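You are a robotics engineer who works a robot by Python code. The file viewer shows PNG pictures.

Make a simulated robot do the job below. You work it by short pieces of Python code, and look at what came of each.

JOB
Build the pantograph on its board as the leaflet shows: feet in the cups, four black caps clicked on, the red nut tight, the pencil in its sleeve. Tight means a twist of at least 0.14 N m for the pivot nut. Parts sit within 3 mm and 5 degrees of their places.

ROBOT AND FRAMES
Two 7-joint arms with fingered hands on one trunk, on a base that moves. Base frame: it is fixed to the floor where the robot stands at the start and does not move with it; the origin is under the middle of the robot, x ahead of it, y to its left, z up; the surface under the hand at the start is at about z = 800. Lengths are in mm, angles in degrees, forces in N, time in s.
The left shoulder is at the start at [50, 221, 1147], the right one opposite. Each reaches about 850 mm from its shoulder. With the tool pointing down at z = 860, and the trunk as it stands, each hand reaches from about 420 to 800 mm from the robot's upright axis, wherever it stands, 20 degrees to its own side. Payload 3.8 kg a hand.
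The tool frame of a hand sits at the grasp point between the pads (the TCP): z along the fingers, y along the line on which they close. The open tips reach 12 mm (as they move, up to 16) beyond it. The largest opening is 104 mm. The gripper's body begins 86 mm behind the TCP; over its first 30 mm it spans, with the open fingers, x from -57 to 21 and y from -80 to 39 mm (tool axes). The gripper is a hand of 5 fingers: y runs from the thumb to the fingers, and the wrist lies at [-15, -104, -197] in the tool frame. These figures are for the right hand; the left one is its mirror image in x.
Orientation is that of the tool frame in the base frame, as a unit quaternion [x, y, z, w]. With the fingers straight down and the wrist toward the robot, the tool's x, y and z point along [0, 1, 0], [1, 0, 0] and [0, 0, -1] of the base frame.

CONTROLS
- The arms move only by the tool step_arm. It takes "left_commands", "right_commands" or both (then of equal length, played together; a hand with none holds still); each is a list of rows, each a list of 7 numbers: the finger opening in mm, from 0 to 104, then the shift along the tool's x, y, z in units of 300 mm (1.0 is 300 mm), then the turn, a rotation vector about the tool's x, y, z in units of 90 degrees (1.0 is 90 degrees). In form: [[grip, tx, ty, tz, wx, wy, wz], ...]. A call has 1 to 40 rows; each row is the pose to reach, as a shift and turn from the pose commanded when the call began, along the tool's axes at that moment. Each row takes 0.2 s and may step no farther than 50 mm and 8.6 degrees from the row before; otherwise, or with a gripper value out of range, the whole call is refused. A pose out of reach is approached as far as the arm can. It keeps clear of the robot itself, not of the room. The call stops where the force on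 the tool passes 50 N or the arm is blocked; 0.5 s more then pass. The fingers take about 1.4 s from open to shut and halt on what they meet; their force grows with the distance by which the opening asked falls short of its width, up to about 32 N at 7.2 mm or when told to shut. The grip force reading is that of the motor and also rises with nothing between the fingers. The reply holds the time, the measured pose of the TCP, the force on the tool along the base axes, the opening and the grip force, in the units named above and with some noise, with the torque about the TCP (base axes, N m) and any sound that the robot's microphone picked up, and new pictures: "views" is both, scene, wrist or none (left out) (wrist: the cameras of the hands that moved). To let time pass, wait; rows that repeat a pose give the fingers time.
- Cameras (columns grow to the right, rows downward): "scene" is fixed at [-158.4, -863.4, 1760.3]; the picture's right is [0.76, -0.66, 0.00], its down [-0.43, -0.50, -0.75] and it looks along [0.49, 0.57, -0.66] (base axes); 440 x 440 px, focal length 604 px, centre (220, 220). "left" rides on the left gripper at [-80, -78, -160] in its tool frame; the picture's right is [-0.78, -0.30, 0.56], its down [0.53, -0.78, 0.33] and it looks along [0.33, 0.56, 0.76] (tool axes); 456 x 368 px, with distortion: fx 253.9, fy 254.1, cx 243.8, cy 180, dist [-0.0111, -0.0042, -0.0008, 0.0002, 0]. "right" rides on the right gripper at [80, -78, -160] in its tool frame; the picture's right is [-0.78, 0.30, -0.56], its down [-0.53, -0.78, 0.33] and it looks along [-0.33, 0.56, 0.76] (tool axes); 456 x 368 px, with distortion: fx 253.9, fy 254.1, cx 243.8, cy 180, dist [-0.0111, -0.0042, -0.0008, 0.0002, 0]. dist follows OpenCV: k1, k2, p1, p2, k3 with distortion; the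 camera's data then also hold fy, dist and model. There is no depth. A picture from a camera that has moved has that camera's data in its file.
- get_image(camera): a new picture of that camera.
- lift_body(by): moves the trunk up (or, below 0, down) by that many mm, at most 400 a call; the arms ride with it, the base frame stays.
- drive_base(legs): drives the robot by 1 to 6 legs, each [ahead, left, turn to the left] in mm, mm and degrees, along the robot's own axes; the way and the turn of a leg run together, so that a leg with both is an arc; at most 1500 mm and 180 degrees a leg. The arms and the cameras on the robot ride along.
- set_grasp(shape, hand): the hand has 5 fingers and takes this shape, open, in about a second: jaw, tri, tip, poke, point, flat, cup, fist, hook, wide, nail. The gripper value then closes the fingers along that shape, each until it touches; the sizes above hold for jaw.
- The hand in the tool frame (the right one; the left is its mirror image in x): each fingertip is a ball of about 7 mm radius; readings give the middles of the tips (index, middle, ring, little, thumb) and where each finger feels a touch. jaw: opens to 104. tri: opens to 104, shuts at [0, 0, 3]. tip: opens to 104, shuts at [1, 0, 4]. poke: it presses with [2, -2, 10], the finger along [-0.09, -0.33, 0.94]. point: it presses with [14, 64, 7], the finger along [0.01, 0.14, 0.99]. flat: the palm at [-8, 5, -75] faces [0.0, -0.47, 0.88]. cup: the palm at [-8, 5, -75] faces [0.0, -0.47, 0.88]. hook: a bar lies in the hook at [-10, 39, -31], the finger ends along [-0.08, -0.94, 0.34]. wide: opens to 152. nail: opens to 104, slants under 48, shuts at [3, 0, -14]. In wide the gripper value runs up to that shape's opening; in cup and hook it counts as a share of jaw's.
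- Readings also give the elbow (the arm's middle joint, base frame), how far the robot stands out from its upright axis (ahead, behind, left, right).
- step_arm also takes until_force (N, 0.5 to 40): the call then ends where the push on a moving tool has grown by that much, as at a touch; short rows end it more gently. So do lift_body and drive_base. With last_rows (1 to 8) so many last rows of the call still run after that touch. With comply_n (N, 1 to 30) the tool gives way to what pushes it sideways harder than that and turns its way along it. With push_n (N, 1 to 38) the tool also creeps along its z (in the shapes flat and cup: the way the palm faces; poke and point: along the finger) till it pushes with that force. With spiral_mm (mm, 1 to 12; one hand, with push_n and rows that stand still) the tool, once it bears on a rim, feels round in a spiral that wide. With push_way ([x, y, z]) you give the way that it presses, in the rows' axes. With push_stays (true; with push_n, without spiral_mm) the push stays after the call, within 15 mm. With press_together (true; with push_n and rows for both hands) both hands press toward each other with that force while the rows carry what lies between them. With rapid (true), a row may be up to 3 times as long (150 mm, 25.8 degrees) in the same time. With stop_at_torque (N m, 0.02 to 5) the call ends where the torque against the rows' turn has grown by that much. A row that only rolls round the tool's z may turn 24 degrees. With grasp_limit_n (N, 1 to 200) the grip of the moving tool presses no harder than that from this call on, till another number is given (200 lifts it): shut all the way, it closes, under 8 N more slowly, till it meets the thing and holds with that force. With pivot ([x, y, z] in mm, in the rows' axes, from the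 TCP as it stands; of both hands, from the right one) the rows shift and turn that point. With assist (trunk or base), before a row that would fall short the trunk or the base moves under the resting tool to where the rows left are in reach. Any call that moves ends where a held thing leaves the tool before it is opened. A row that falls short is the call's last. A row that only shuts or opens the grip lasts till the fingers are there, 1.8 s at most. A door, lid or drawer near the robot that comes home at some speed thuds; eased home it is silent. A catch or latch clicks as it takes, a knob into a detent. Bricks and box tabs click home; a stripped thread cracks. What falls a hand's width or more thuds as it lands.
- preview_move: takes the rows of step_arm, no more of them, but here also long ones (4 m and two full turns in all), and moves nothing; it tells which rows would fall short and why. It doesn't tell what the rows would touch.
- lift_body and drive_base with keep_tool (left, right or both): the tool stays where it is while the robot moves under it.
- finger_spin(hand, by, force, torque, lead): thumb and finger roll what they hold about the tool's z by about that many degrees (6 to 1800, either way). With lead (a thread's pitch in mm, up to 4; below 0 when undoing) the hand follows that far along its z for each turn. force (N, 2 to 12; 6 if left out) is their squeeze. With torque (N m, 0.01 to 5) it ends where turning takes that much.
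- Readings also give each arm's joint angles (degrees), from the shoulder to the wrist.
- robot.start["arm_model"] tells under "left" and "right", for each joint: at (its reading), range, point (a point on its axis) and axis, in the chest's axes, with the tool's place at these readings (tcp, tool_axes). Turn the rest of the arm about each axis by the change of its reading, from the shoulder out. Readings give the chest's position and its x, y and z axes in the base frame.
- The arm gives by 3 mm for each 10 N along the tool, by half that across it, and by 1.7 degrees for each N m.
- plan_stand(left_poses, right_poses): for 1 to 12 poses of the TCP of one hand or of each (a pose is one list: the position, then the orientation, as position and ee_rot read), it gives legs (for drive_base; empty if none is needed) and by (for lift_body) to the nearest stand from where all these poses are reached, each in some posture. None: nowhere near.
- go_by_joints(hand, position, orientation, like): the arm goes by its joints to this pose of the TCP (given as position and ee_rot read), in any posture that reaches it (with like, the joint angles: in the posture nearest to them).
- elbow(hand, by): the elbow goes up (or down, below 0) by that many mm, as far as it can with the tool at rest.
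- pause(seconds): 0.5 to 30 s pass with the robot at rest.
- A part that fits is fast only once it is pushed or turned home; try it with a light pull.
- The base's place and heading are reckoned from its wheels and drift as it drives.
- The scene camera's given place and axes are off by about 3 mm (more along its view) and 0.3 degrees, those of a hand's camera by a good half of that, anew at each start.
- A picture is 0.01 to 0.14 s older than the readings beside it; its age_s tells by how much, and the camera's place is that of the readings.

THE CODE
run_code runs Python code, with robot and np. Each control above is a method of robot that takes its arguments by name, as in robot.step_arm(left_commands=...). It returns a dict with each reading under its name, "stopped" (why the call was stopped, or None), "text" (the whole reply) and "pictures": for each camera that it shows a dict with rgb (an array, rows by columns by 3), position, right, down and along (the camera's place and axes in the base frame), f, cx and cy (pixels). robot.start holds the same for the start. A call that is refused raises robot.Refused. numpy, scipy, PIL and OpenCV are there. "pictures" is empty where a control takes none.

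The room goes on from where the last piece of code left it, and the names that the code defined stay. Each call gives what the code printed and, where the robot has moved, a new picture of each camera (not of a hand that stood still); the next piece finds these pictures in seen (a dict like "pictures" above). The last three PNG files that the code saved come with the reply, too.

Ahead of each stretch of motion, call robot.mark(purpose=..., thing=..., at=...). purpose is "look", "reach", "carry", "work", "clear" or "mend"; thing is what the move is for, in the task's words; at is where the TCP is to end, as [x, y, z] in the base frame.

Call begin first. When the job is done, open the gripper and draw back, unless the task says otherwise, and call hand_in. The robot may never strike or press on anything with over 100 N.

Request:
begin()

```text
The code runs in /workdir/runs/start0.
time_s: 0.0
left_position: [550.6, -43.1, 1128.9]
left_ee_rot: [0.707, 0.707, 0.0, 0.0]
left_ft_force: [0.8, 0.1, -0.3]
left_ft_torque: [-0.01, 0.0, 0.0]
left_grip_width: 103.7
left_grasp_force: 0.1
left_shape: jaw
left_fingertips: [[-5.8, 58.8, 2.7], [11.2, 59.3, 3.9], [28.3, 60.6, 0.3], [42.7, 56.7, -18.5], [0.1, -58.4, 2.1]]
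left_joint angles: [111.9, 13.8, -77.1, 84.1, -113.2, 94.2, -113.1]
left_elbow: [332.3, 263.0, 1222.2]
right_position: [407.4, -407.8, 1031.8]
right_ee_rot: [0.707, 0.707, 0.0, 0.0]
right_ft_force: [0.6, -0.4, 0.4]
right_ft_torque: [0.02, -0.01, 0.01]
right_grip_width: 103.6
right_grasp_force: 0.1
right_shape: jaw
right_fingertips: [[5.7, 57.7, 2.9], [-11.5, 59.4, 3.4], [-28.4, 58.5, -0.2], [-42.8, 57.5, -19.2], [0.1, -59.0, 2.1]]
right_joint angles: [47.5, 121.5, -37.1, 126.3, 100.9, -45.9, 20.5]
right_elbow: [-18.9, -481.0, 1269.3]
trunk travel left (down, up): [-225.0, 231.0]
robot x, y, heading: [-0.5, -3.0, -0.0]
stands out: [627.0, 316.0, 332.0, 551.0]
chest position: [11.2, -0.6, 1151.8]
chest axes: [[0.99, 0.0, -0.141], [0.0, 1.0, 0.0001], [0.141, -0.0001, 0.99]]
at 0 s; pictures: scene, right, left
```

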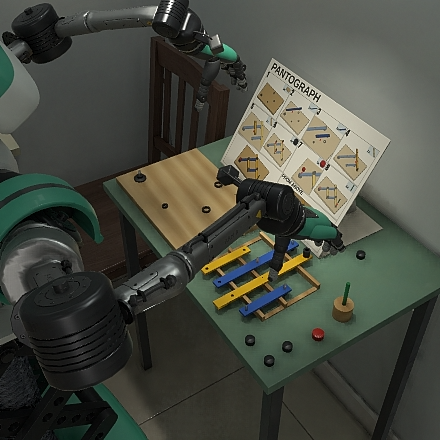

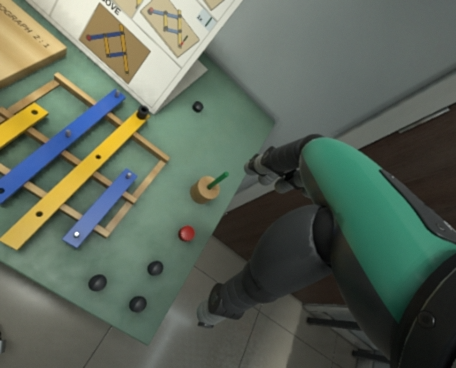

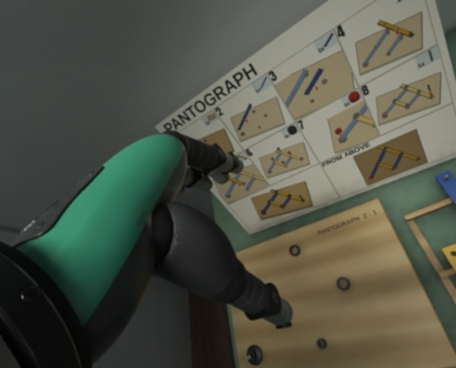

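```python
import numpy as np, cv2, json
from PIL import Image
print(robot.start.keys())
P=robot.start['pictures']
for k,v in P.items():
    print(k,{a:(b if a!='rgb' else b.shape) for a,b in v.items()})
def up(rgb,box,s,name):
    x0,y0,x1,y1=box
    im=cv2.resize(np.ascontiguousarray(rgb[y0:y1,x0:x1]),None,fx=s,fy=s,interpolation=cv2.INTER_CUBIC)
    Image.fromarray(im).save(name)
up(P['scene']['rgb'],(210,50,400,240),5,'a.png')
up(P['left']['rgb'],(150,0,456,240),4,'b.png')
up(P['right']['rgb'],(0,0,280,350),3,'c.png')
print(robot.start['arm_model'])
```

```text
dict_keys(['stopped', 'text', 'time_s', 'left_position', 'left_ee_rot', 'left_ft_force', 'left_ft_torque', 'left_grip_width', 'left_grasp_force', 'left_shape', 'left_fingertips', 'left_joint angles', 'left_elbow', 'right_position', 'right_ee_rot', 'right_ft_force', 'right_ft_torque', 'right_grip_width', 'right_grasp_force', 'right_shape', 'right_fingertips', 'right_joint angles', 'right_elbow', 'trunk travel left (down, up)', 'robot x, y, heading', 'stands out', 'chest position', 'chest axes', 'pictures', 'arm_model'])
scene {'position': array([-158.4, -863.4, 1760.3]), 'right': array([ 0.7553, -0.6553,  0.    ]), 'down': array([-0.4346, -0.5009, -0.7485]), 'along': array([ 0.4905,  0.5654, -0.6631]), 'f': 604.4, 'cx': 220.0, 'cy': 220.0, 'age_s': 0.089, 'rgb': (440, 440, 3)}
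right {'position': array([ 330.1, -327.7, 1193.2]), 'right': array([ 0.2977, -0.7764,  0.5555]), 'down': array([-0.7775, -0.5348, -0.3308]), 'along': array([ 0.5539, -0.3334, -0.7629]), 'f': 253.9, 'cx': 243.8, 'cy': 180.0, 'fy': 254.1, 'dist': array([-0.0111, -0.0042, -0.0008,  0.0002,  0.    ]), 'model': 'radial', 'age_s': 0.036, 'rgb': (368, 456, 3)}
left {'position': array([ 474.1, -124.3, 1286.9]), 'right': array([-0.2953, -0.7761, -0.5573]), 'down': array([-0.7773,  0.5343, -0.3321]), 'along': array([ 0.5555,  0.3351, -0.761 ]), 'f': 253.9, 'cx': 243.8, 'cy': 180.0, 'fy': 254.1, 'dist': array([-0.0111, -0.0042, -0.0008,  0.0002,  0.    ]), 'model': 'radial', 'age_s': 0.023, 'rgb': (368, 456, 3)}
{'left': {'at': [111.9, 13.81, -77.08, 84.11, -113.16, 94.25, -113.14], 'range': [[-66.0, 170.0], [-23.0, 147.0], [-147.0, 147.0], [2.0, 144.0], [-164.0, 164.0], [-115.0, 115.0], [-172.0, 172.0]], 'point': [[39.7, 152.2, 0.2], [39.7, 221.2, 0.2], [118.6, 242.1, 32.0], [306.7, 263.0, 114.7], [356.4, 176.6, 159.1], [406.3, -27.9, 232.7], [445.3, -27.9, 193.9]], 'axis': [[0.0, -1.0, 0.0001], [-0.3732, 0.0001, 0.9277], [-0.9009, -0.2388, -0.3624], [0.4133, -0.2172, -0.8843], [-0.2242, 0.917, -0.33], [0.6489, 0.3931, 0.6515], [-0.7085, 0.0, 0.7057]], 'slides': [False, False, False, False, False, False, False], 'tcp': [537.6, -42.9, 52.2], 'tool_axes': [[-0.0001, 1.0, -0.0001], [0.99, 0.0001, 0.1411], [0.1411, -0.0001, -0.99]]}, 'right': {'at': [47.51, 121.5, -37.1, 126.31, 100.94, -45.89, 20.49], 'range': [[-66.0, 170.0], [-23.0, 147.0], [-147.0, 147.0], [2.0, 144.0], [-164.0, 164.0], [-115.0, 115.0], [-172.0, 172.0]], 'point': [[39.7, -152.0, 0.2], [39.7, -221.0, 0.3], [5.9, -295.7, 31.2], [-45.7, -479.3, 110.4], [62.8, -478.8, 121.5], [278.7, -422.8, 118.2], [317.6, -422.8, 79.4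]], 'axis': [[0.0, -1.0, 0.0001], [-0.6753, -0.0001, -0.7375], [-0.3854, -0.8526, 0.3529], [-0.0943, 0.4168, 0.9041], [0.9679, 0.251, -0.0148], [0.2467, -0.9369, 0.2478], [0.7083, -0.0001, -0.7059]], 'slides': [False, False, False, False, False, False, False], 'tcp': [409.9, -407.8, -62.3], 'tool_axes': [[0.0003, 1.0, 0.0002], [0.99, -0.0004, 0.1409], [0.1409, 0.0001, -0.99]]}}
at 0 s; pictures: a.png, b.png, c.png
```

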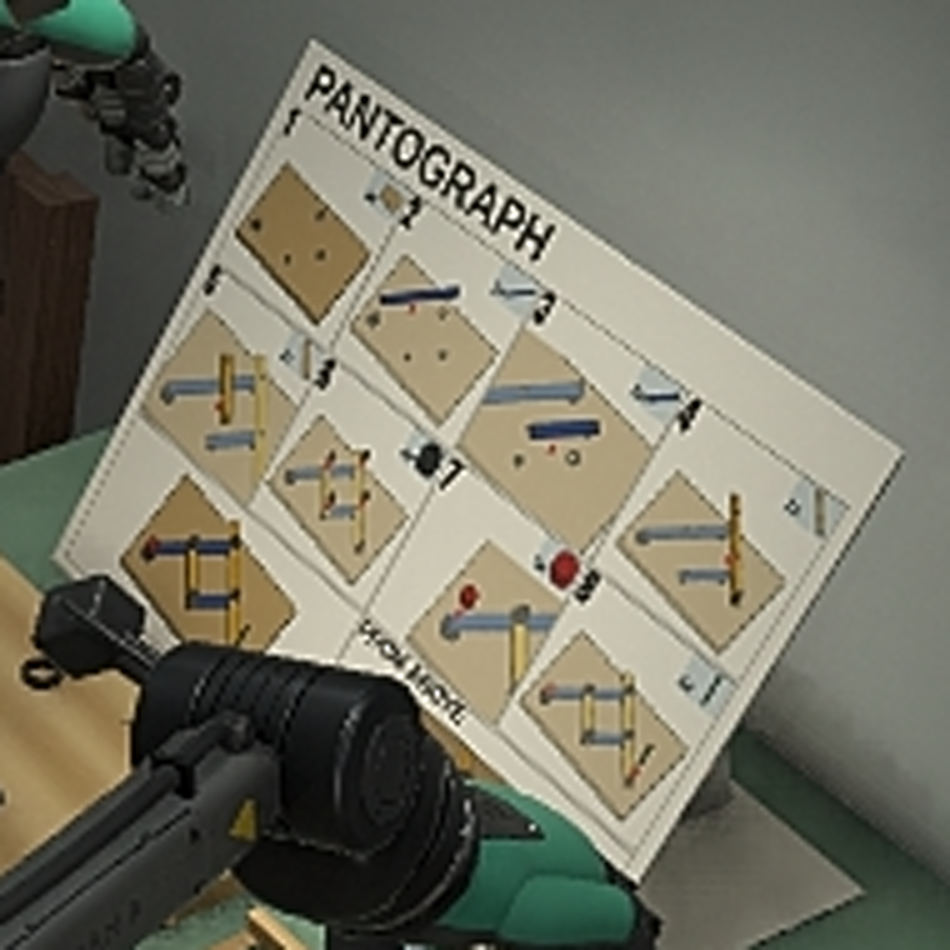

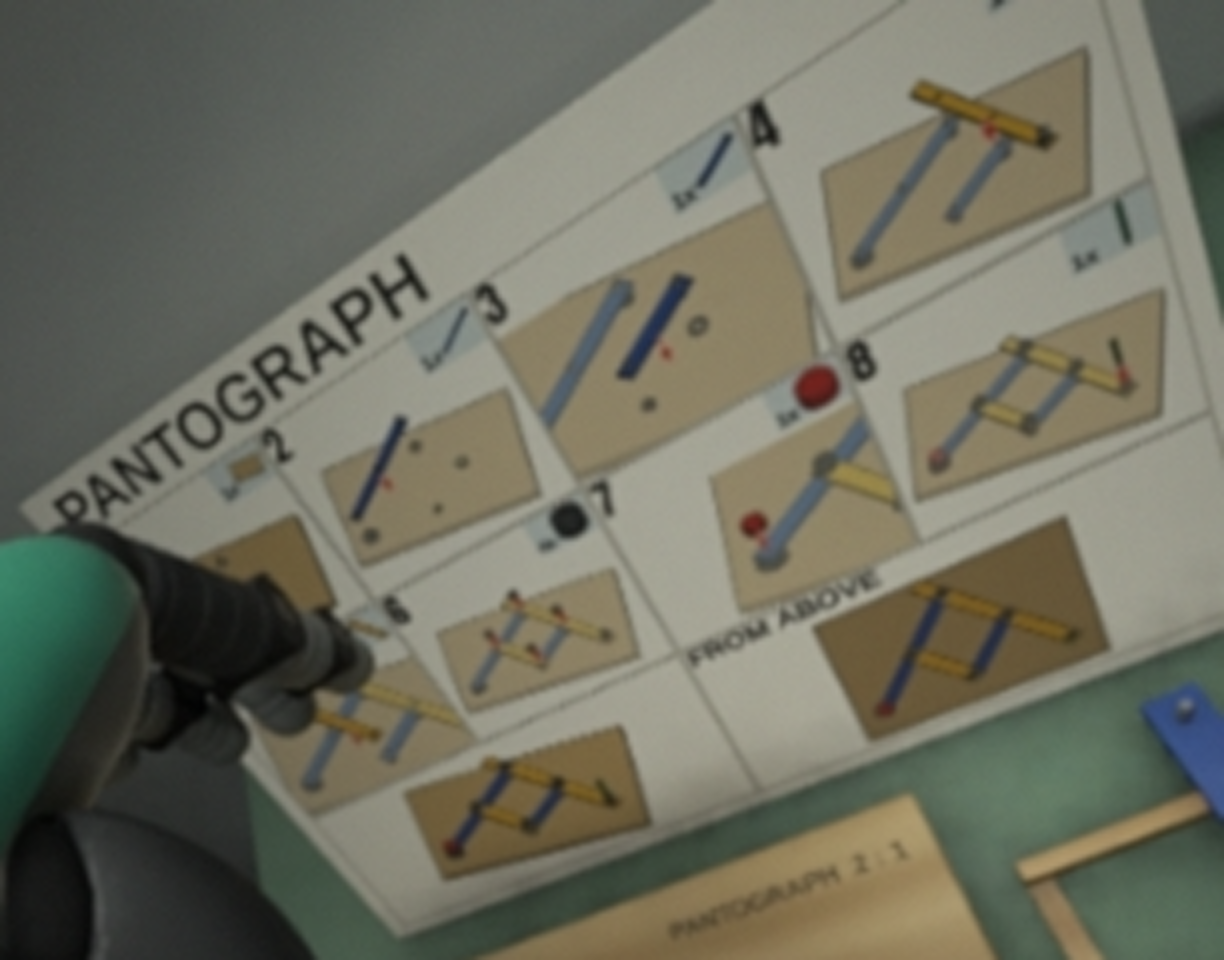

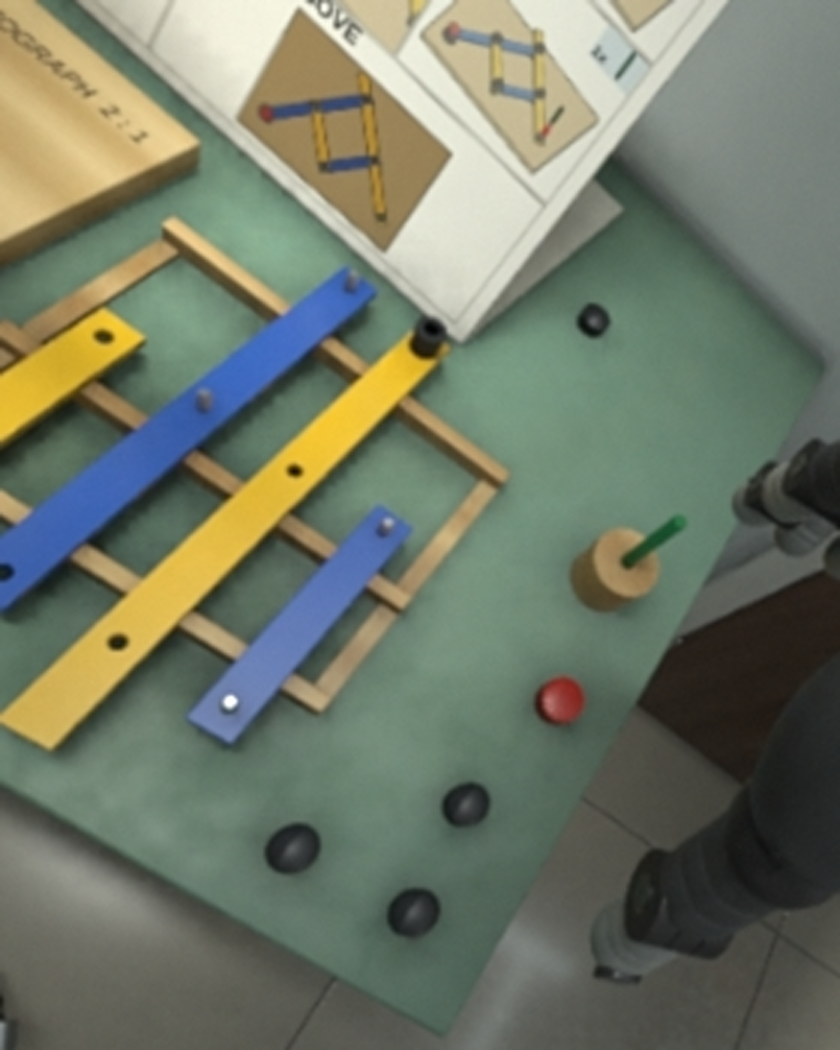

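```python
from scipy.spatial.transform import Rotation as Rot
from scipy.optimize import least_squares
def proj(c,X):
    X=np.asarray(X,float); d=X-c['position']
    z=d@c['along']; x=d@c['right']/z; y=d@c['down']/z
    if 'dist' in c:
        k1,k2,p1,p2,k3=c['dist']; r2=x*x+y*y
        f=1+k1*r2+k2*r2**2+k3*r2**3
        x,y=x*f+2*p1*x*y+p2*(r2+2*x*x), y*f+p1*(r2+2*y*y)+2*p2*x*y
    return np.stack([c['cx']+c['f']*x,c['cy']+c.get('fy',c['f'])*y],-1)
def ray(c,uv):
    u,v=uv
    x=(u-c['cx'])/c['f']; y=(v-c['cy'])/c.get('fy',c['f'])
    if 'dist' in c:
        k1,k2,p1,p2,k3=c['dist']; x0,y0=x,y
        for i in range(10):
            r2=x*x+y*y; f=1+k1*r2+k2*r2**2+k3*r2**3
            x,y=(x0-2*p1*x*y-p2*(r2+2*x*x))/f,(y0-p1*(r2+2*y*y)-2*p2*x*y)/f
    d=c['along']+x*c['right']+y*c['down']
    return d/np.linalg.norm(d)
def onz(c,uv,z):
    d=ray(c,uv); return c['position']+d*(z-c['position'][2])/d[2]
def tri(obs):
    A=np.zeros((3,3));b=np.zeros(3)
    for c,uv in obs:
        d=ray(c,uv);M=np.eye(3)-np.outer(d,d);A+=M;b+=M@c['position']
    X=np.linalg.solve(A,b)
    return X,[np.round(proj(c,X)-np.array(uv),2) for c,uv in obs]
def avg(cam,n=8):
    L=[robot.get_image(camera=cam)['pictures'][cam] for i in range(n)]
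    c=dict(L[0]); c['rgb']=np.mean([l['rgb'].astype(float) for l in L],0)
    for k in ['position','right','down','along']:
        c[k]=np.mean([l[k] for l in L],0)
    return c
def ortho(c,xr,yr,z,s,name=None,grid=20,gain=1.0):
    # picture up = +x, picture left = +y
    xs=np.arange(xr[1],xr[0],-1/s); ys=np.arange(yr[1],yr[0],-1/s)
    X,Y=np.meshgrid(xs,ys,indexing='ij')
    uv=proj(c,np.stack([X,Y,np.full_like(X,z)],-1)).astype(np.float32)
    im=cv2.remap(c['rgb'].astype(np.float32),uv[...,0],uv[...,1],cv2.INTER_CUBIC)
    im=np.clip(im*gain,0,255).astype(np.uint8)
    if grid:
        for x in range(int(np.ceil(xr[0]/grid))*grid,int(xr[1]),grid):
            r=int(round((xr[1]-x)*s)); cv2.line(im,(0,r),(8,r),(255,255,255),1); cv2.putText(im,str(x),(10,r+4),0,0.4,(255,255,255),1)
            for y in range(int(np.ceil(yr[0]/grid))*grid,int(yr[1]),grid):
                q=int(round((yr[1]-y)*s)); cv2.circle(im,(q,r),1,(255,0,255),-1)
        for y in range(int(np.ceil(yr[0]/grid))*grid,int(yr[1]),grid):
            q=int(round((yr[1]-y)*s)); cv2.line(im,(q,0),(q,8),(255,255,255),1); cv2.putText(im,str(y),(q-14,20),0,0.4,(255,255,255),1)
    if name: Image.fromarray(im).save(name)
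    return im
def up(rgb,box,s,name=None,gain=1.0,ticks=10):
    x0,y0,x1,y1=box
    im=cv2.resize(np.ascontiguousarray(rgb[y0:y1,x0:x1]).astype(np.float32),None,fx=s,fy=s,interpolation=cv2.INTER_CUBIC)
    im=np.clip(im*gain,0,255).astype(np.uint8)
    if ticks:
        for x in range(int(np.ceil(x0/ticks))*ticks,x1,ticks):
            q=int((x-x0+0.5)*s); cv2.line(im,(q,0),(q,6),(255,255,255),1); cv2.putText(im,str(x),(q-12,18),0,0.35,(255,255,255),1)
        for y in range(int(np.ceil(y0/ticks))*ticks,y1,ticks):
            q=int((y-y0+0.5)*s); cv2.line(im,(0,q),(6,q),(255,255,255),1); cv2.putText(im,str(y),(8,q+4),0,0.35,(255,255,255),1)
    if name: Image.fromarray(im).save(name)
    return im
S0=avg('scene');L0=avg('left');R0=avg('right')
up(S0['rgb'],(100,140,260,270),7,'a.png',1.2)
up(S0['rgb'],(190,220,380,390),6,'b.png',1.2)
up(L0['rgb'],(220,160,456,368),5,'c.png',1.5)
```

```text
at 0 s; pictures: a.png, b.png, c.png
```

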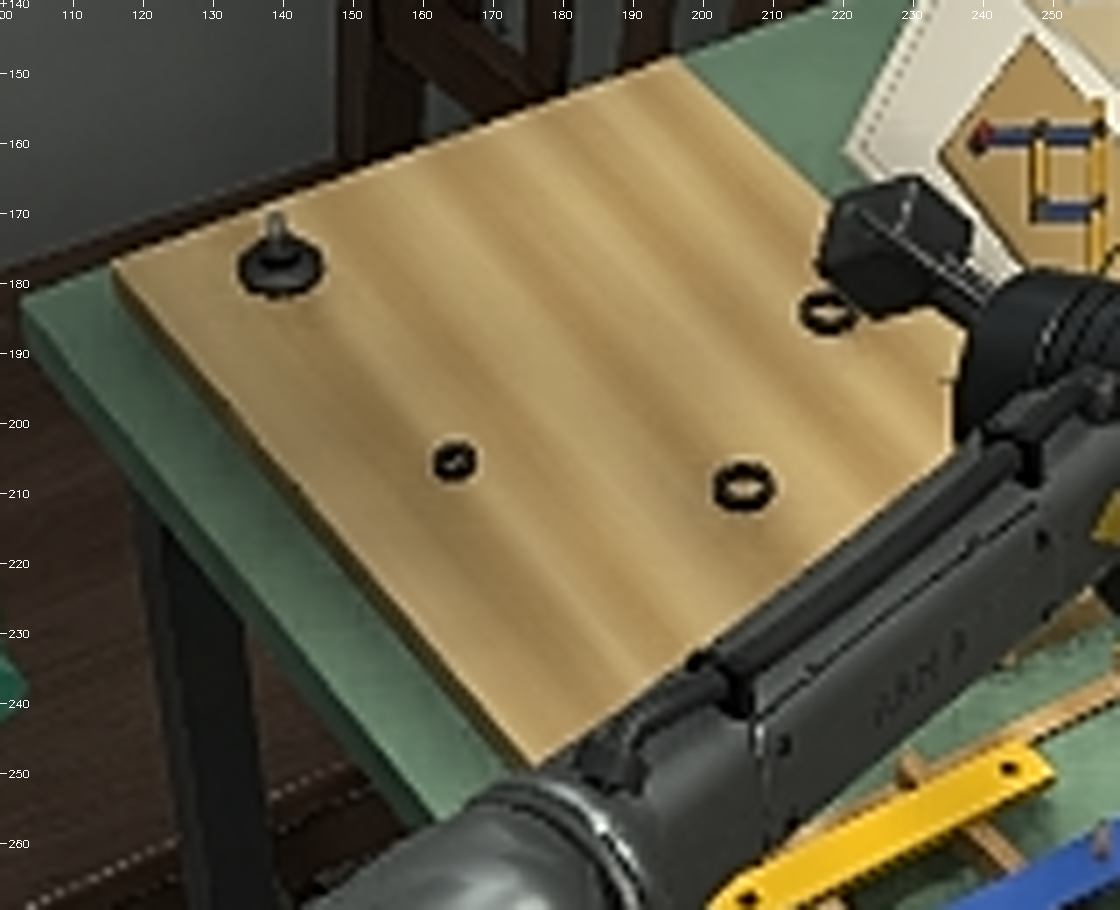

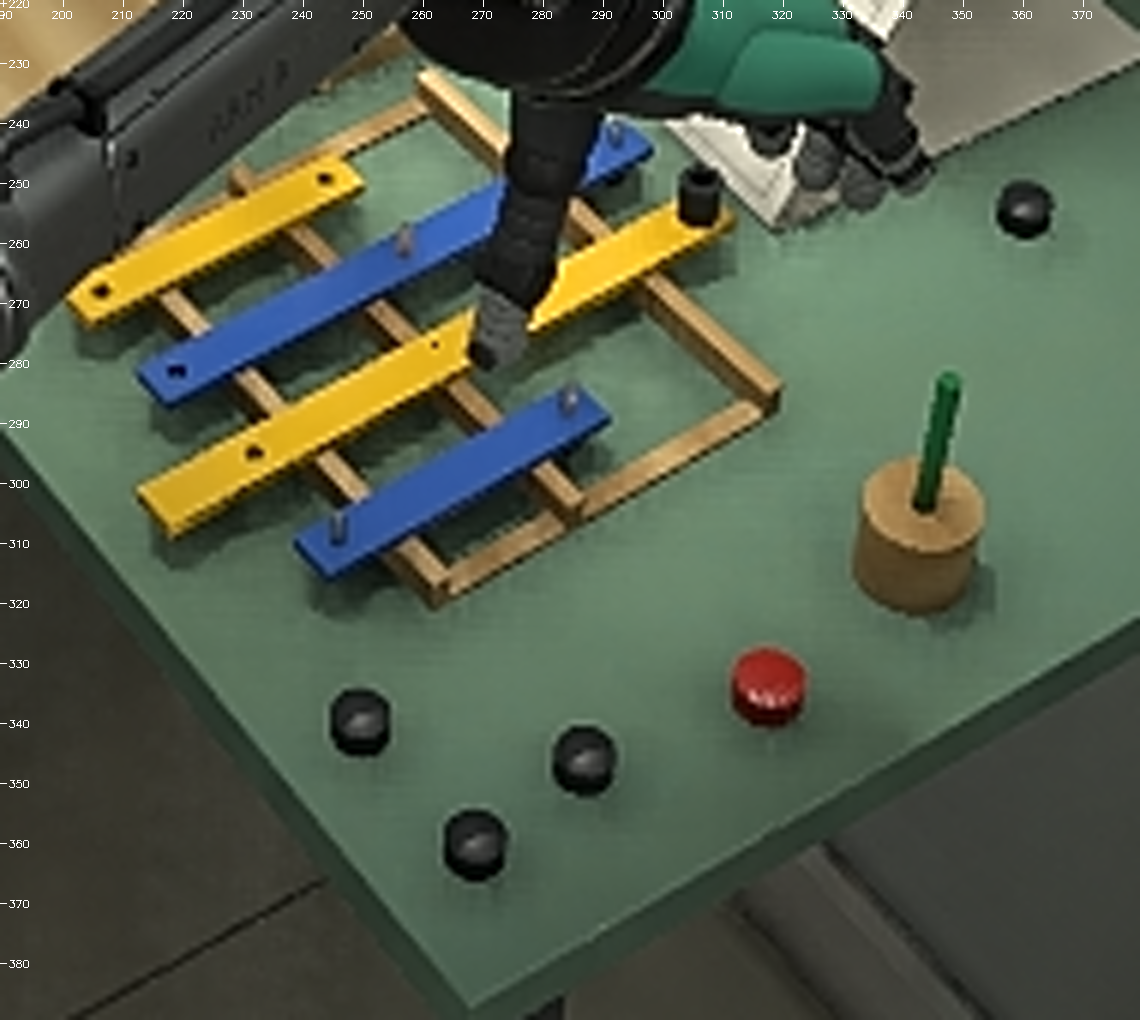

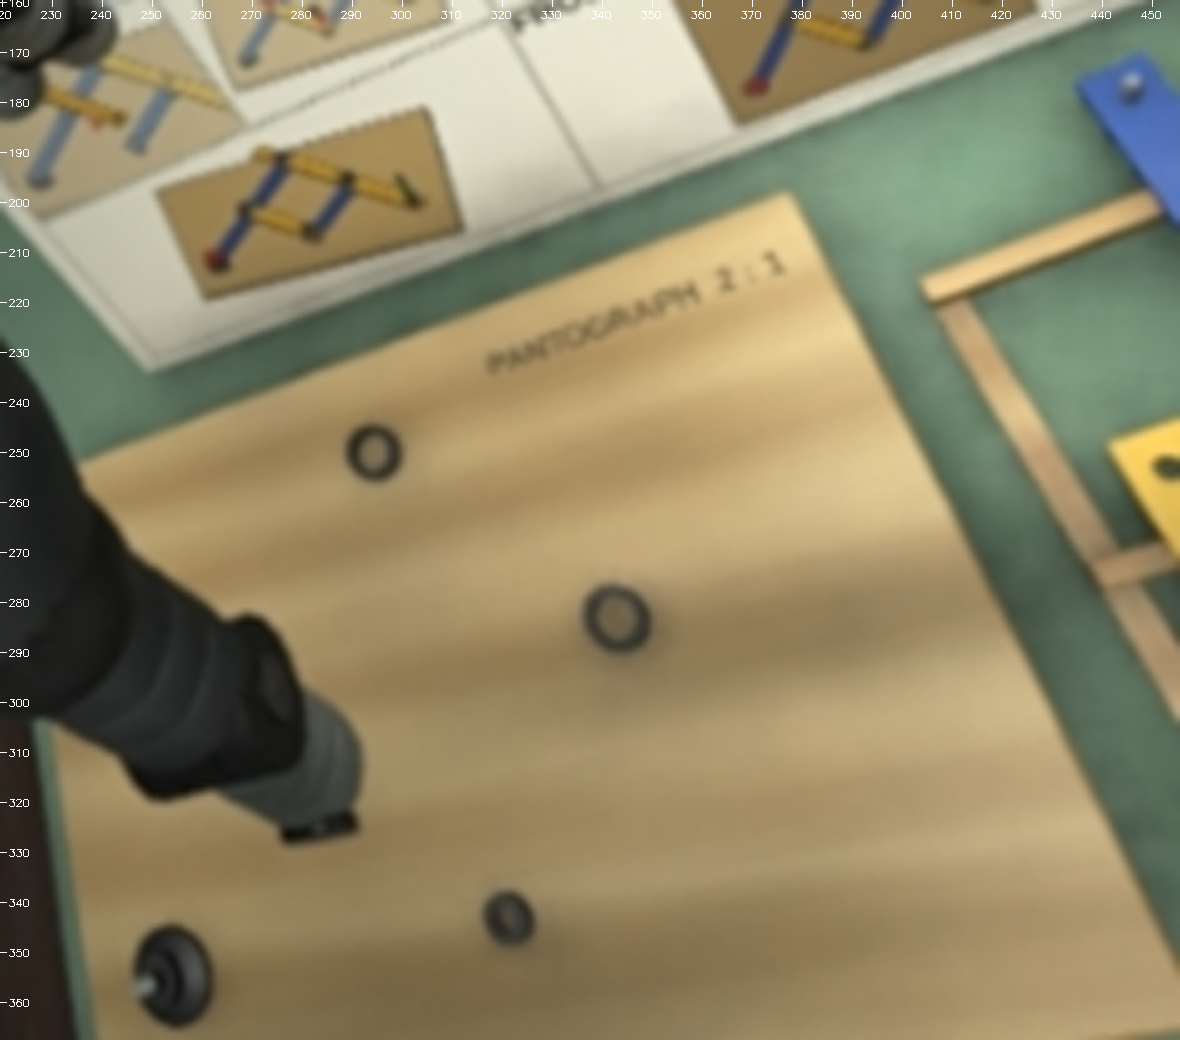

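```python
up(R0['rgb'],(0,60,180,260),6,'a.png',1.1)
up(R0['rgb'],(70,90,250,350),5,'b.png',1.1)
# rectify the leaflet from the left cam
src=np.float32([[221.0,161.0],[272.3,57.6],[390.6,140.6],[336,224.5]])
up(L0['rgb'],(220,0,456,230),5,'c.png',1.6,0)
```

```text
at 0 s; pictures: a.png, b.png, c.png
```

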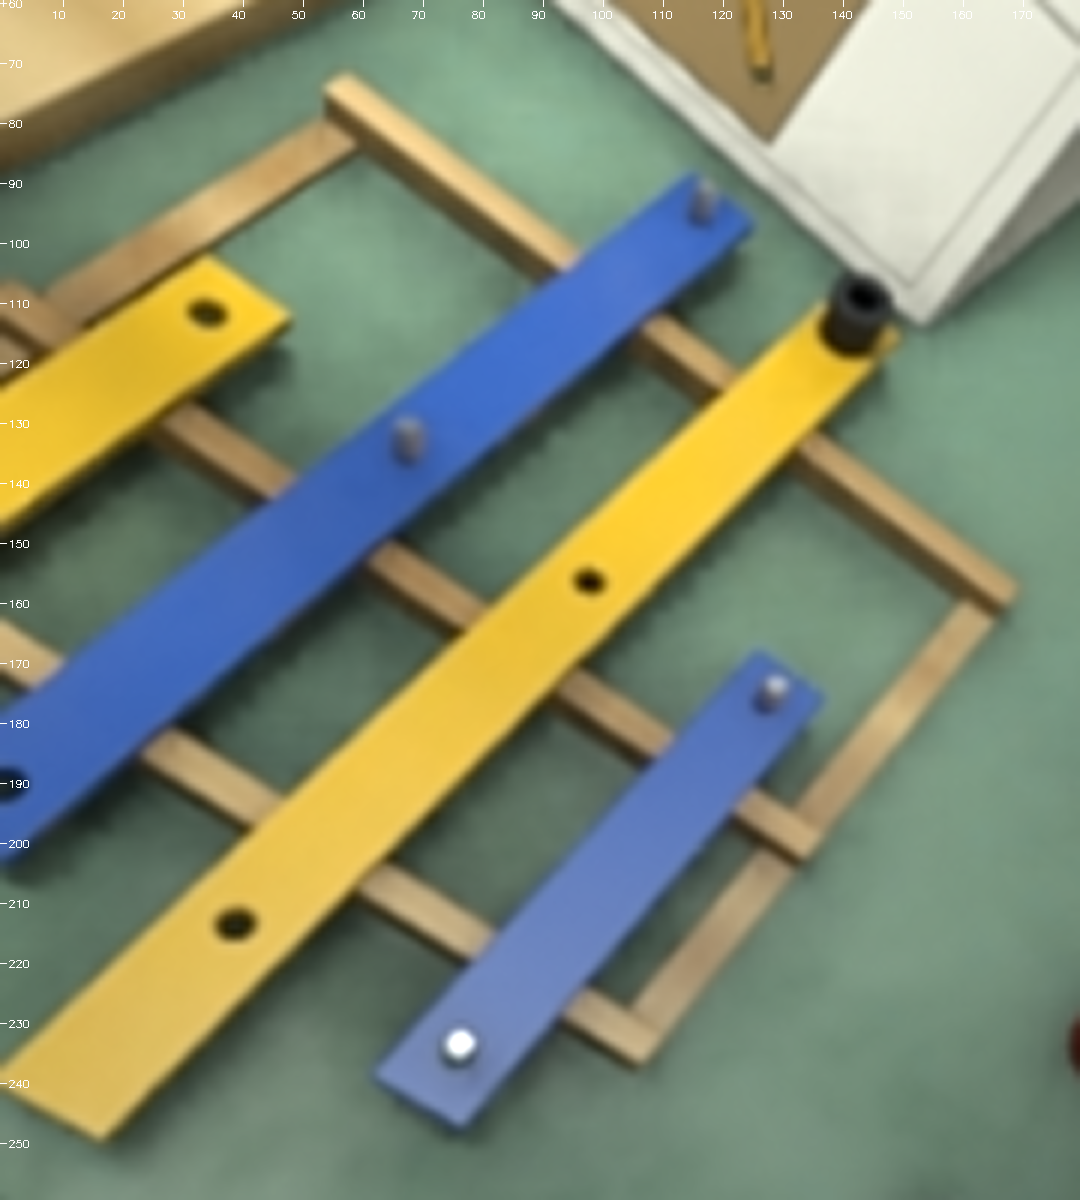

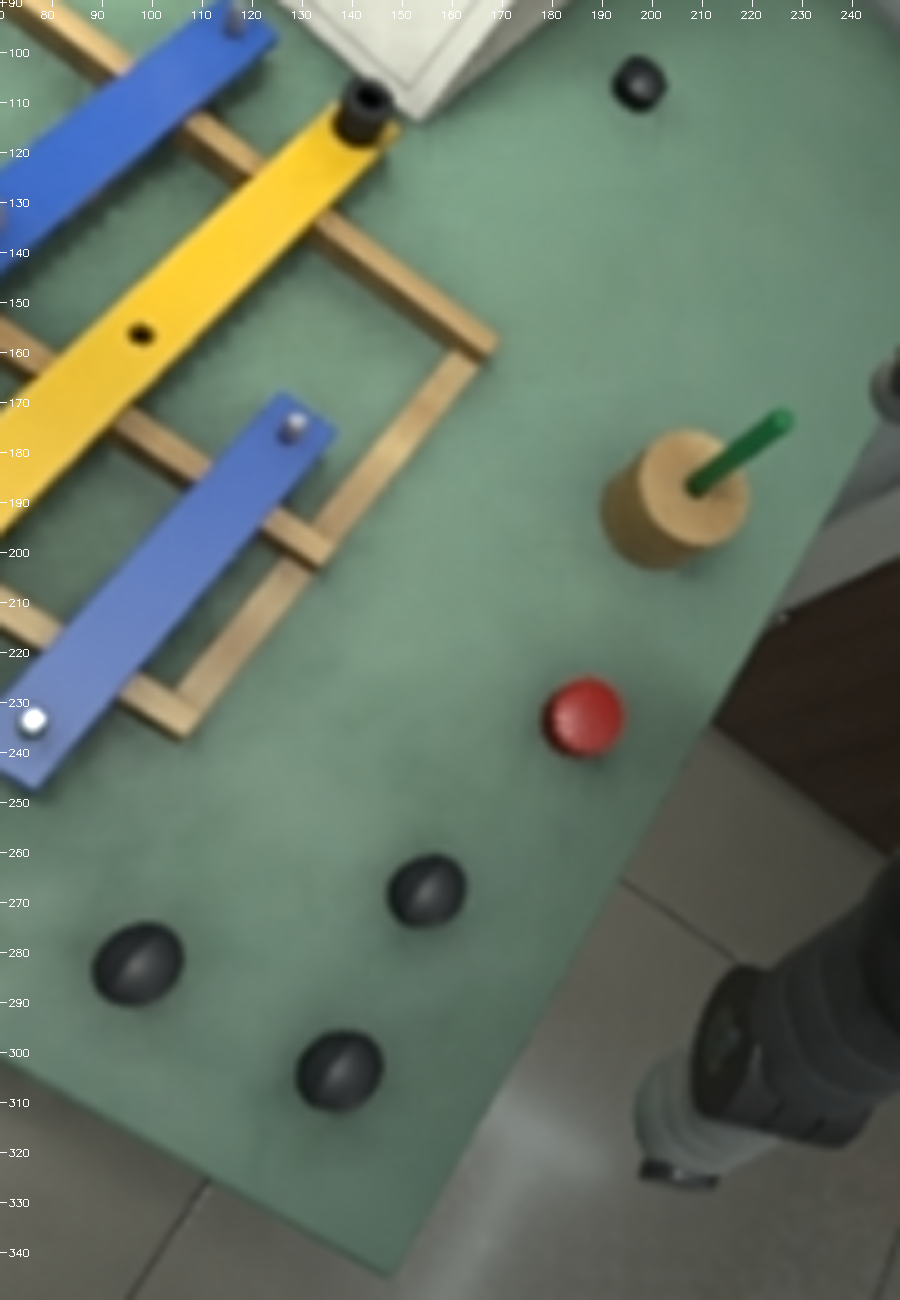

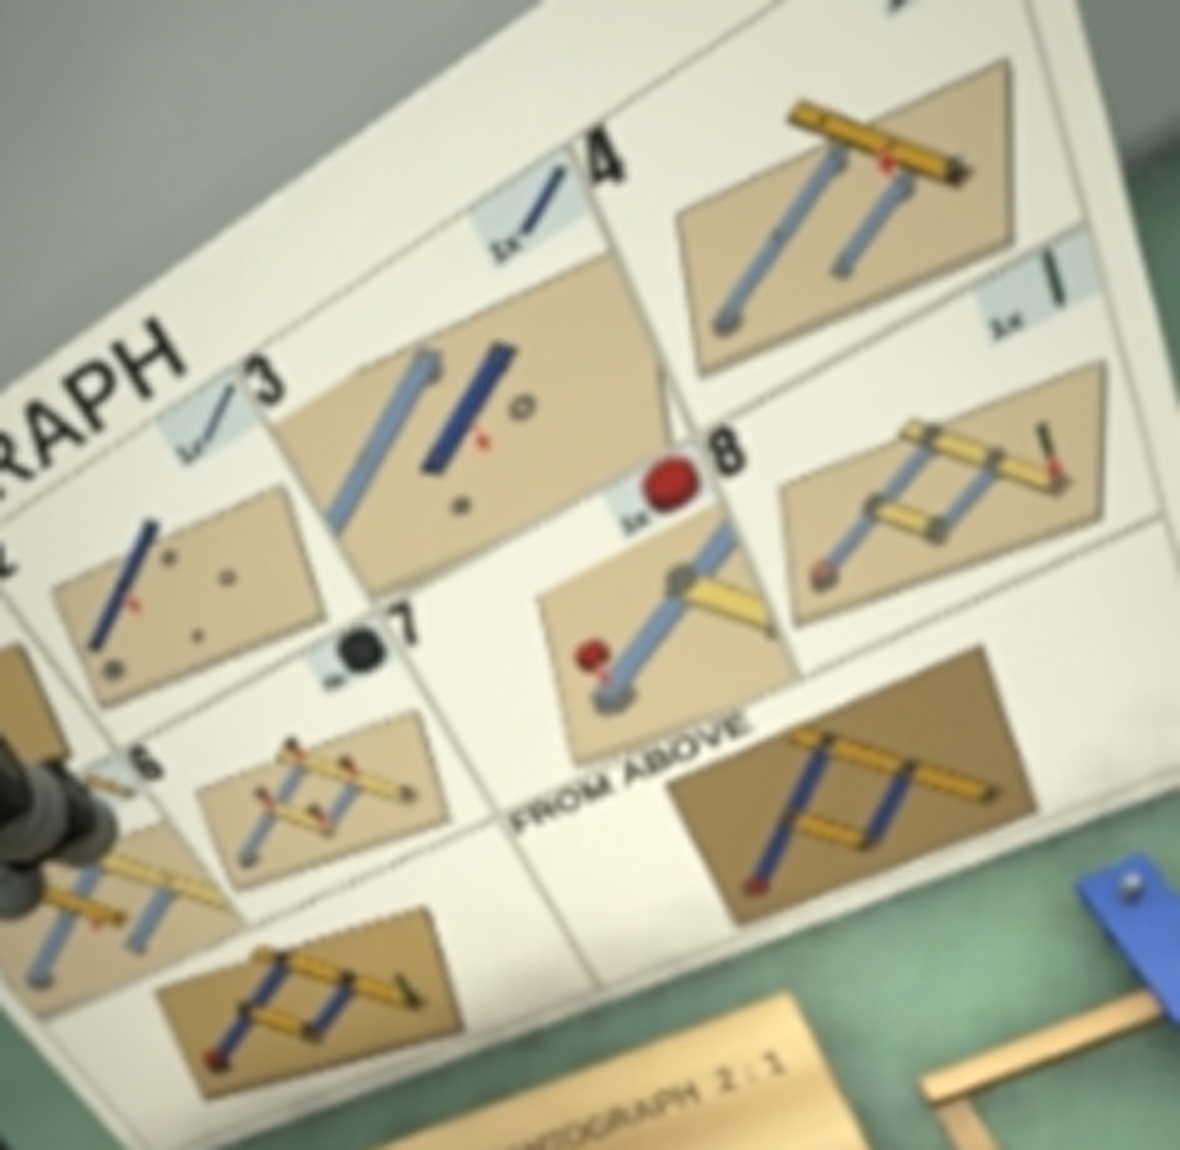

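```python
def px(box,s): return lambda X,Y:(box[0]+X/s-0.5,box[1]+Y/s-0.5)
sb=px((190,220),6); ra=px((0,60),6); rb=px((70,90),5); sa=px((100,140),7); lc=px((220,160),5)
F={'sy_far':[(S0,sb(324,178)),(R0,ra(207,313)),(L0,lc(1168,467))],
'lb_hole':[(S0,sb(177,372)),(R0,ra(3,785))],
'lb_midtop':[(S0,sb(404,231)),(R0,ra(408,430))],
'lb_fartop':[(S0,sb(614,123)),(R0,ra(708,192)),(L0,lc(1133,81))],
'ly_h1':[(S0,sb(254,453)),(R0,ra(236,924))],
'ly_h2':[(S0,sb(434,345)),(R0,ra(590,581))],
'ly_sl':[(S0,sb(701,178)),(R0,ra(864,297))],
'sb_neartop':[(S0,sb(339,517)),(R0,ra(460,1044))],
'sb_fartop':[(S0,sb(570,391)),(R0,ra(776,685))],
'sb_c1':[(S0,sb(296,543)),(R0,ra(374,1077))],
'sb_c2':[(S0,sb(328,578)),(R0,ra(462,1129))],
'sb_c3':[(S0,sb(612,416)),(R0,ra(826,696))],
'sb_c4':[(S0,sb(579,384)),(R0,ra(759,648))],
'ly_c':[(S0,sb(171,533)),(R0,ra(105,1141))],
'cap1':[(S0,sb(360,722)),(R0,rb(138,964))],
'cap2':[(S0,sb(476,845)),(R0,rb(339,1070))],
'cap3':[(S0,sb(585,761)),(R0,rb(426,891))],
'cap4':[(S0,sb(1025,209)),(R0,rb(639,84))],
'nut':[(S0,sb(769,687)),(R0,rb(584,718))],
'pen_top':[(S0,sb(948,380)),(R0,rb(783,419))],
'pen_base':[(S0,sb(924,506)),(R0,rb(695,488))],
'tablecorner':[(S0,sb(472,1008)),(R0,rb(391,1279))],
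'rackc':[(S0,sb(424,72)),(R0,ra(335,80)),(L0,lc(923,283))],
'post_top':[(S0,sa(275,217)),(L0,lc(140,988))],
'post_base':[(S0,sa(281,268)),(L0,lc(174,975))],
'cupT':[(S0,sa(454,462)),(L0,lc(509,918))],
'cupC':[(S0,sa(744,487)),(L0,lc(617,619))],
'cupB':[(S0,sa(828,313)),(L0,lc(374,453))],
'boardc':[(R0,(66,48.7)),(L0,lc(788,190))],
}
T={}
for k,o in F.items():
    X,e=tri(o);T[k]=X;print(k,X.round(1),e)
for p in [sa(110,261),sa(676,55),sa(538,768)]: print(onz(S0,p,815))
```

```text
sy_far [ 501.1 -178.8  829.4] [array([-0.97,  1.44]), array([ 2.14, -3.69]), array([1.23, 1.1 ])]
lb_hole [ 392.5 -222.6  843.4] [array([-0.85, -0.15]), array([ 2.16, -0.2 ])]
lb_midtop [ 487.9 -231.8  854.1] [array([-1.63,  0.4 ]), array([ 3.03, -0.97])]
lb_fartop [ 595.7 -234.4  838.5] [array([-0.67,  1.32]), array([ 1.82, -2.59]), array([0.39, 1.16])]
ly_h1 [ 389.6 -265.1  840. ] [array([-1.01, -0.05]), array([ 2.17, -0.5 ])]
ly_h2 [ 478.6 -269.9  837.2] [array([ 2.36, -0.97]), array([-3.94,  1.98])]
ly_sl [ 589.7 -279.9  847.2] [array([-1.55,  1.47]), array([ 2.05, -2.14])]
sb_neartop [ 386.7 -309.3  848.3] [array([-1.22,  0.08]), array([ 2.32, -0.85])]
sb_fartop [ 485.3 -317.7  843.5] [array([-1.42,  0.62]), array([ 2.04, -1.24])]
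sb_c1 [ 377.  -299.6  834.3] [array([-1.18,  0.01]), array([ 2.31, -0.76])]
sb_c2 [ 375.  -317.7  834.5] [array([-1.06,  0.05]), array([ 1.96, -0.76])]
sb_c3 [ 495.4 -328.2  831.7] [array([-1.73,  0.82]), array([ 2.36, -1.52])]
sb_c4 [ 497.8 -309.8  830.9] [array([-1.84,  0.83]), array([ 2.62, -1.56])]
ly_c [ 348.8 -270.5  835.6] [array([-0.73, -0.12]), array([ 1.74, -0.4 ])]
cap1 [ 351.5 -359.1  819.6] [array([-1.03,  0.07]), array([ 1.7 , -0.83])]
cap2 [ 347.4 -415.8  817.1] [array([-1.23,  0.2 ]), array([ 1.72, -1.09])]
cap3 [ 395.6 -415.4  816.4] [array([-1.44,  0.41]), array([ 1.85, -1.22])]
cap4 [ 701.1 -345.6  807.1] [array([-1.23,  1.86]), array([ 1.33, -2.12])]
nut [ 460.1 -434.8  817.4] [array([-1.49,  0.74]), array([ 1.67, -1.32])]
pen_top [ 540.6 -427.6  898. ] [array([-1.34,  1.35]), array([ 1.61, -1.86])]
pen_base [ 538.6 -429.1  839.8] [array([-1.49,  1.21]), array([ 1.62, -1.63])]
tablecorner [ 309.2 -453.7  810.3] [array([-1.24,  0.17]), array([ 1.65, -1.19])]
rackc [ 574.4 -155.9  821.5] [array([-0.88,  1.56]), array([ 2.82, -3.46]), array([0.55, 1.62])]
post_top [475.9 173.2 861.4] [array([0.2, 0.1]), array([-0.26,  0.3 ])]
post_base [476.2 173.6 838.5] [array([0.14, 0.06]), array([-0.17,  0.2 ])]
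cupT [459.   49.2 837.1] [array([ 0.02, -0.02]), array([-0.02,  0.04])]
cupC [524.  -24.4 837.1] [array([-0.4 , -0.06]), array([ 0.15, -0.58])]
cupB [606.2  27.9 837.9] [array([-0.45, -0.03]), array([ 0.14, -0.58])]
boardc [ 623.2 -138.1  812.9] [array([ 2.73, -0.32]), array([-0.21,  2.17])]
[447.35700201 245.10190389 815.        ]
[687.43485646 211.22350269 815.        ]
[402.54315739 -67.84480265 815.        ]
at 0 s; pictures: none, as the robot has not moved
```

```python
def adj(c,p):
    # p: 3 shifts (camera axes, mm), 3 turns (camera axes, deg)
    M=np.stack([c['right'],c['down'],c['along']],1)
    U,_,Vt=np.linalg.svd(M);M=U@Vt
    M2=M@Rot.from_rotvec(np.radians(p[3:6])).as_matrix()
    d=dict(c); d['position']=c['position']+M@p[:3]; d['right'],d['down'],d['along']=M2.T
    return d
S0['cam']='scene';L0['cam']='left';R0['cam']='right'
F.pop('boardc'); F['ly_h2']=F['ly_h2'][1:]
zg={'bar':['sy_far','lb_hole','ly_h1','ly_h2','sb_c1','sb_c2','sb_c3','sb_c4','ly_c'],'pin':['lb_midtop','lb_fartop','sb_neartop','sb_fartop'],'cap':['cap1','cap2','cap3','cap4'],'cup':['cupT','cupC','cupB']}
names=list(F)
def res(v):
    cp={'scene':v[0:6],'left':v[6:12],'right':v[12:18]}
    r=[v[0:3]/np.array([2,2,4]),v[3:6]/0.25,v[6:9]/1.5,v[9:12]/0.15,v[12:15]/1.5,v[15:18]/0.15]
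    X=dict(zip(names,v[18:].reshape(-1,3)))
    for k in names:
        for c,uv in F[k]: r.append((proj(adj(c,cp[c['cam']]),X[k])-uv)/0.4)
    for g,l in zg.items():
        z=np.array([X[k][2] for k in l]); r.append((z-z.mean())/0.5)
    return np.concatenate(r)
v0=np.concatenate([np.zeros(18)]+[T[k] for k in names])
s=least_squares(res,v0,loss='soft_l1');v=s.x
print(v[:18].reshape(3,6).round(2),s.cost)
X=dict(zip(names,v[18:].reshape(-1,3)))
cp={'scene':v[0:6],'left':v[6:12],'right':v[12:18]}
for k in names: print(k,X[k].round(1),[np.round(proj(adj(c,cp[c['cam']]),X[k])-uv,1) for c,uv in F[k]])
```

```text
[[ 0.22  0.47 -0.78 -0.24 -0.14 -0.22]
 [ 0.57  1.94  0.84 -0.04  0.04  0.08]
 [ 1.74 -1.18 -0.61  0.07  0.11  0.18]] 11.869892975808376
sy_far [ 501.4 -177.8  823.6] [array([0.1, 0.4]), array([-0.1,  0.1]), array([-0.1, -0. ])]
lb_hole [ 397.9 -215.   823.5] [array([-0.1,  0.3]), array([ 0. , -0.1])]
lb_midtop [ 496.6 -224.9  835.9] [array([0. , 0.2]), array([-0. , -0.1])]
lb_fartop [ 595.8 -234.4  835.8] [array([ 0.6, -0.2]), array([-0.3,  0. ]), array([0.1, 0. ])]
ly_h1 [ 393.7 -260.7  823.5] [array([0.1, 0.4]), array([-0.1, -0.1])]
ly_h2 [ 493.1 -270.1  823.4] [array([-0., -0.])]
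ly_sl [ 591.5 -279.6  843. ] [array([-0.,  0.]), array([ 0., -0.])]
sb_neartop [ 389.4 -307.4  835.9] [array([0. , 0.2]), array([-0. , -0.1])]
sb_fartop [ 488.5 -316.9  835.8] [array([ 0.2, -0.3]), array([-0.1,  0.2])]
sb_c1 [ 379.1 -297.6  823.3] [array([-0.1, -0.3]), array([0.1, 0.1])]
sb_c2 [ 377.1 -316.4  823.4] [array([ 0.2, -0.1]), array([-0.1,  0.1])]
sb_c3 [ 498.6 -327.4  823.4] [array([-0.1,  0.1]), array([ 0.1, -0.1])]
sb_c4 [ 500.5 -308.7  823.3] [array([-0.4, -0.2]), array([0.2, 0. ])]
ly_c [ 350.8 -267.6  823.3] [array([ 0.1, -0.3]), array([-0. ,  0.1])]
cap1 [ 352.8 -359.   809.5] [array([0.2, 0.1]), array([-0.1, -0. ])]
cap2 [ 348.  -416.9  809.5] [array([0., 0.]), array([-0., -0.])]
cap3 [ 396.7 -416.4  809.4] [array([-0.1, -0. ]), array([0.1, 0. ])]
cap4 [ 697.7 -347.2  809.4] [array([-0.2,  0. ]), array([ 0.2, -0.1])]
nut [ 461.6 -436.   811.9] [array([ 0., -0.]), array([-0.,  0.])]
pen_top [ 540.7 -428.6  896.4] [array([ 0.1, -0.1]), array([-0.1,  0.1])]
pen_base [ 539.5 -430.1  836.6] [array([-0.,  0.]), array([ 0., -0.])]
tablecorner [ 309.  -455.4  803.7] [array([-0.2,  0. ]), array([ 0.1, -0. ])]
rackc [ 574.3 -155.   817.4] [array([0.1, 0.1]), array([ 0.3, -0.2]), array([-0.,  1.])]
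post_top [474.7 181.7 848.2] [array([-0., -0.]), array([ 0., -0.])]
post_base [474.9 182.  825.1] [array([-0.1, -0.1]), array([ 0.1, -0. ])]
cupT [457.   53.7 826.3] [array([ 0. , -0.1]), array([0., 0.])]
cupC [522.8 -20.8 826.4] [array([-0.2,  0.1]), array([-0. , -0.1])]
cupB [606.6  32.8 826.3] [array([-0. , -0.1]), array([ 0., -0.])]
at 0 s; pictures: none, as the robot has not moved
```

```python
Sa,La,Ra=adj(S0,cp['scene']),adj(L0,cp['left']),adj(R0,cp['right'])
ortho(Ra,(320,720),(-480,-120),823.5,3,'a.png',gain=1.1)
ortho(Sa,(300,760),(-160,300),822,2.4,'b.png',gain=1.2)
# leaflet rectified
print(robot.start['text'][:200])
def Ryaw(yaw,tilt=0):
    # fingers down, tool y at heading yaw
    R0_=np.array([[0,1,0],[1,0,0],[0,0,-1.]]).T
    return Rot.from_euler('z',yaw,degrees=True).as_matrix()@R0_
def Q(R): return Rot.from_matrix(R).as_quat()
print(Q(Ryaw(0)))
```

```text
time_s: 0.0
left_position: [550.6, -43.1, 1128.9]
left_ee_rot: [0.707, 0.707, 0.0, 0.0]
left_ft_force: [0.8, 0.1, -0.3]
left_ft_torque: [-0.01, 0.0, 0.0]
left_grip_width: 103.7
left_grasp_force: 0.1
l
[0.70710678 0.70710678 0.         0.        ]
at 0 s; pictures: a.png, b.png
```

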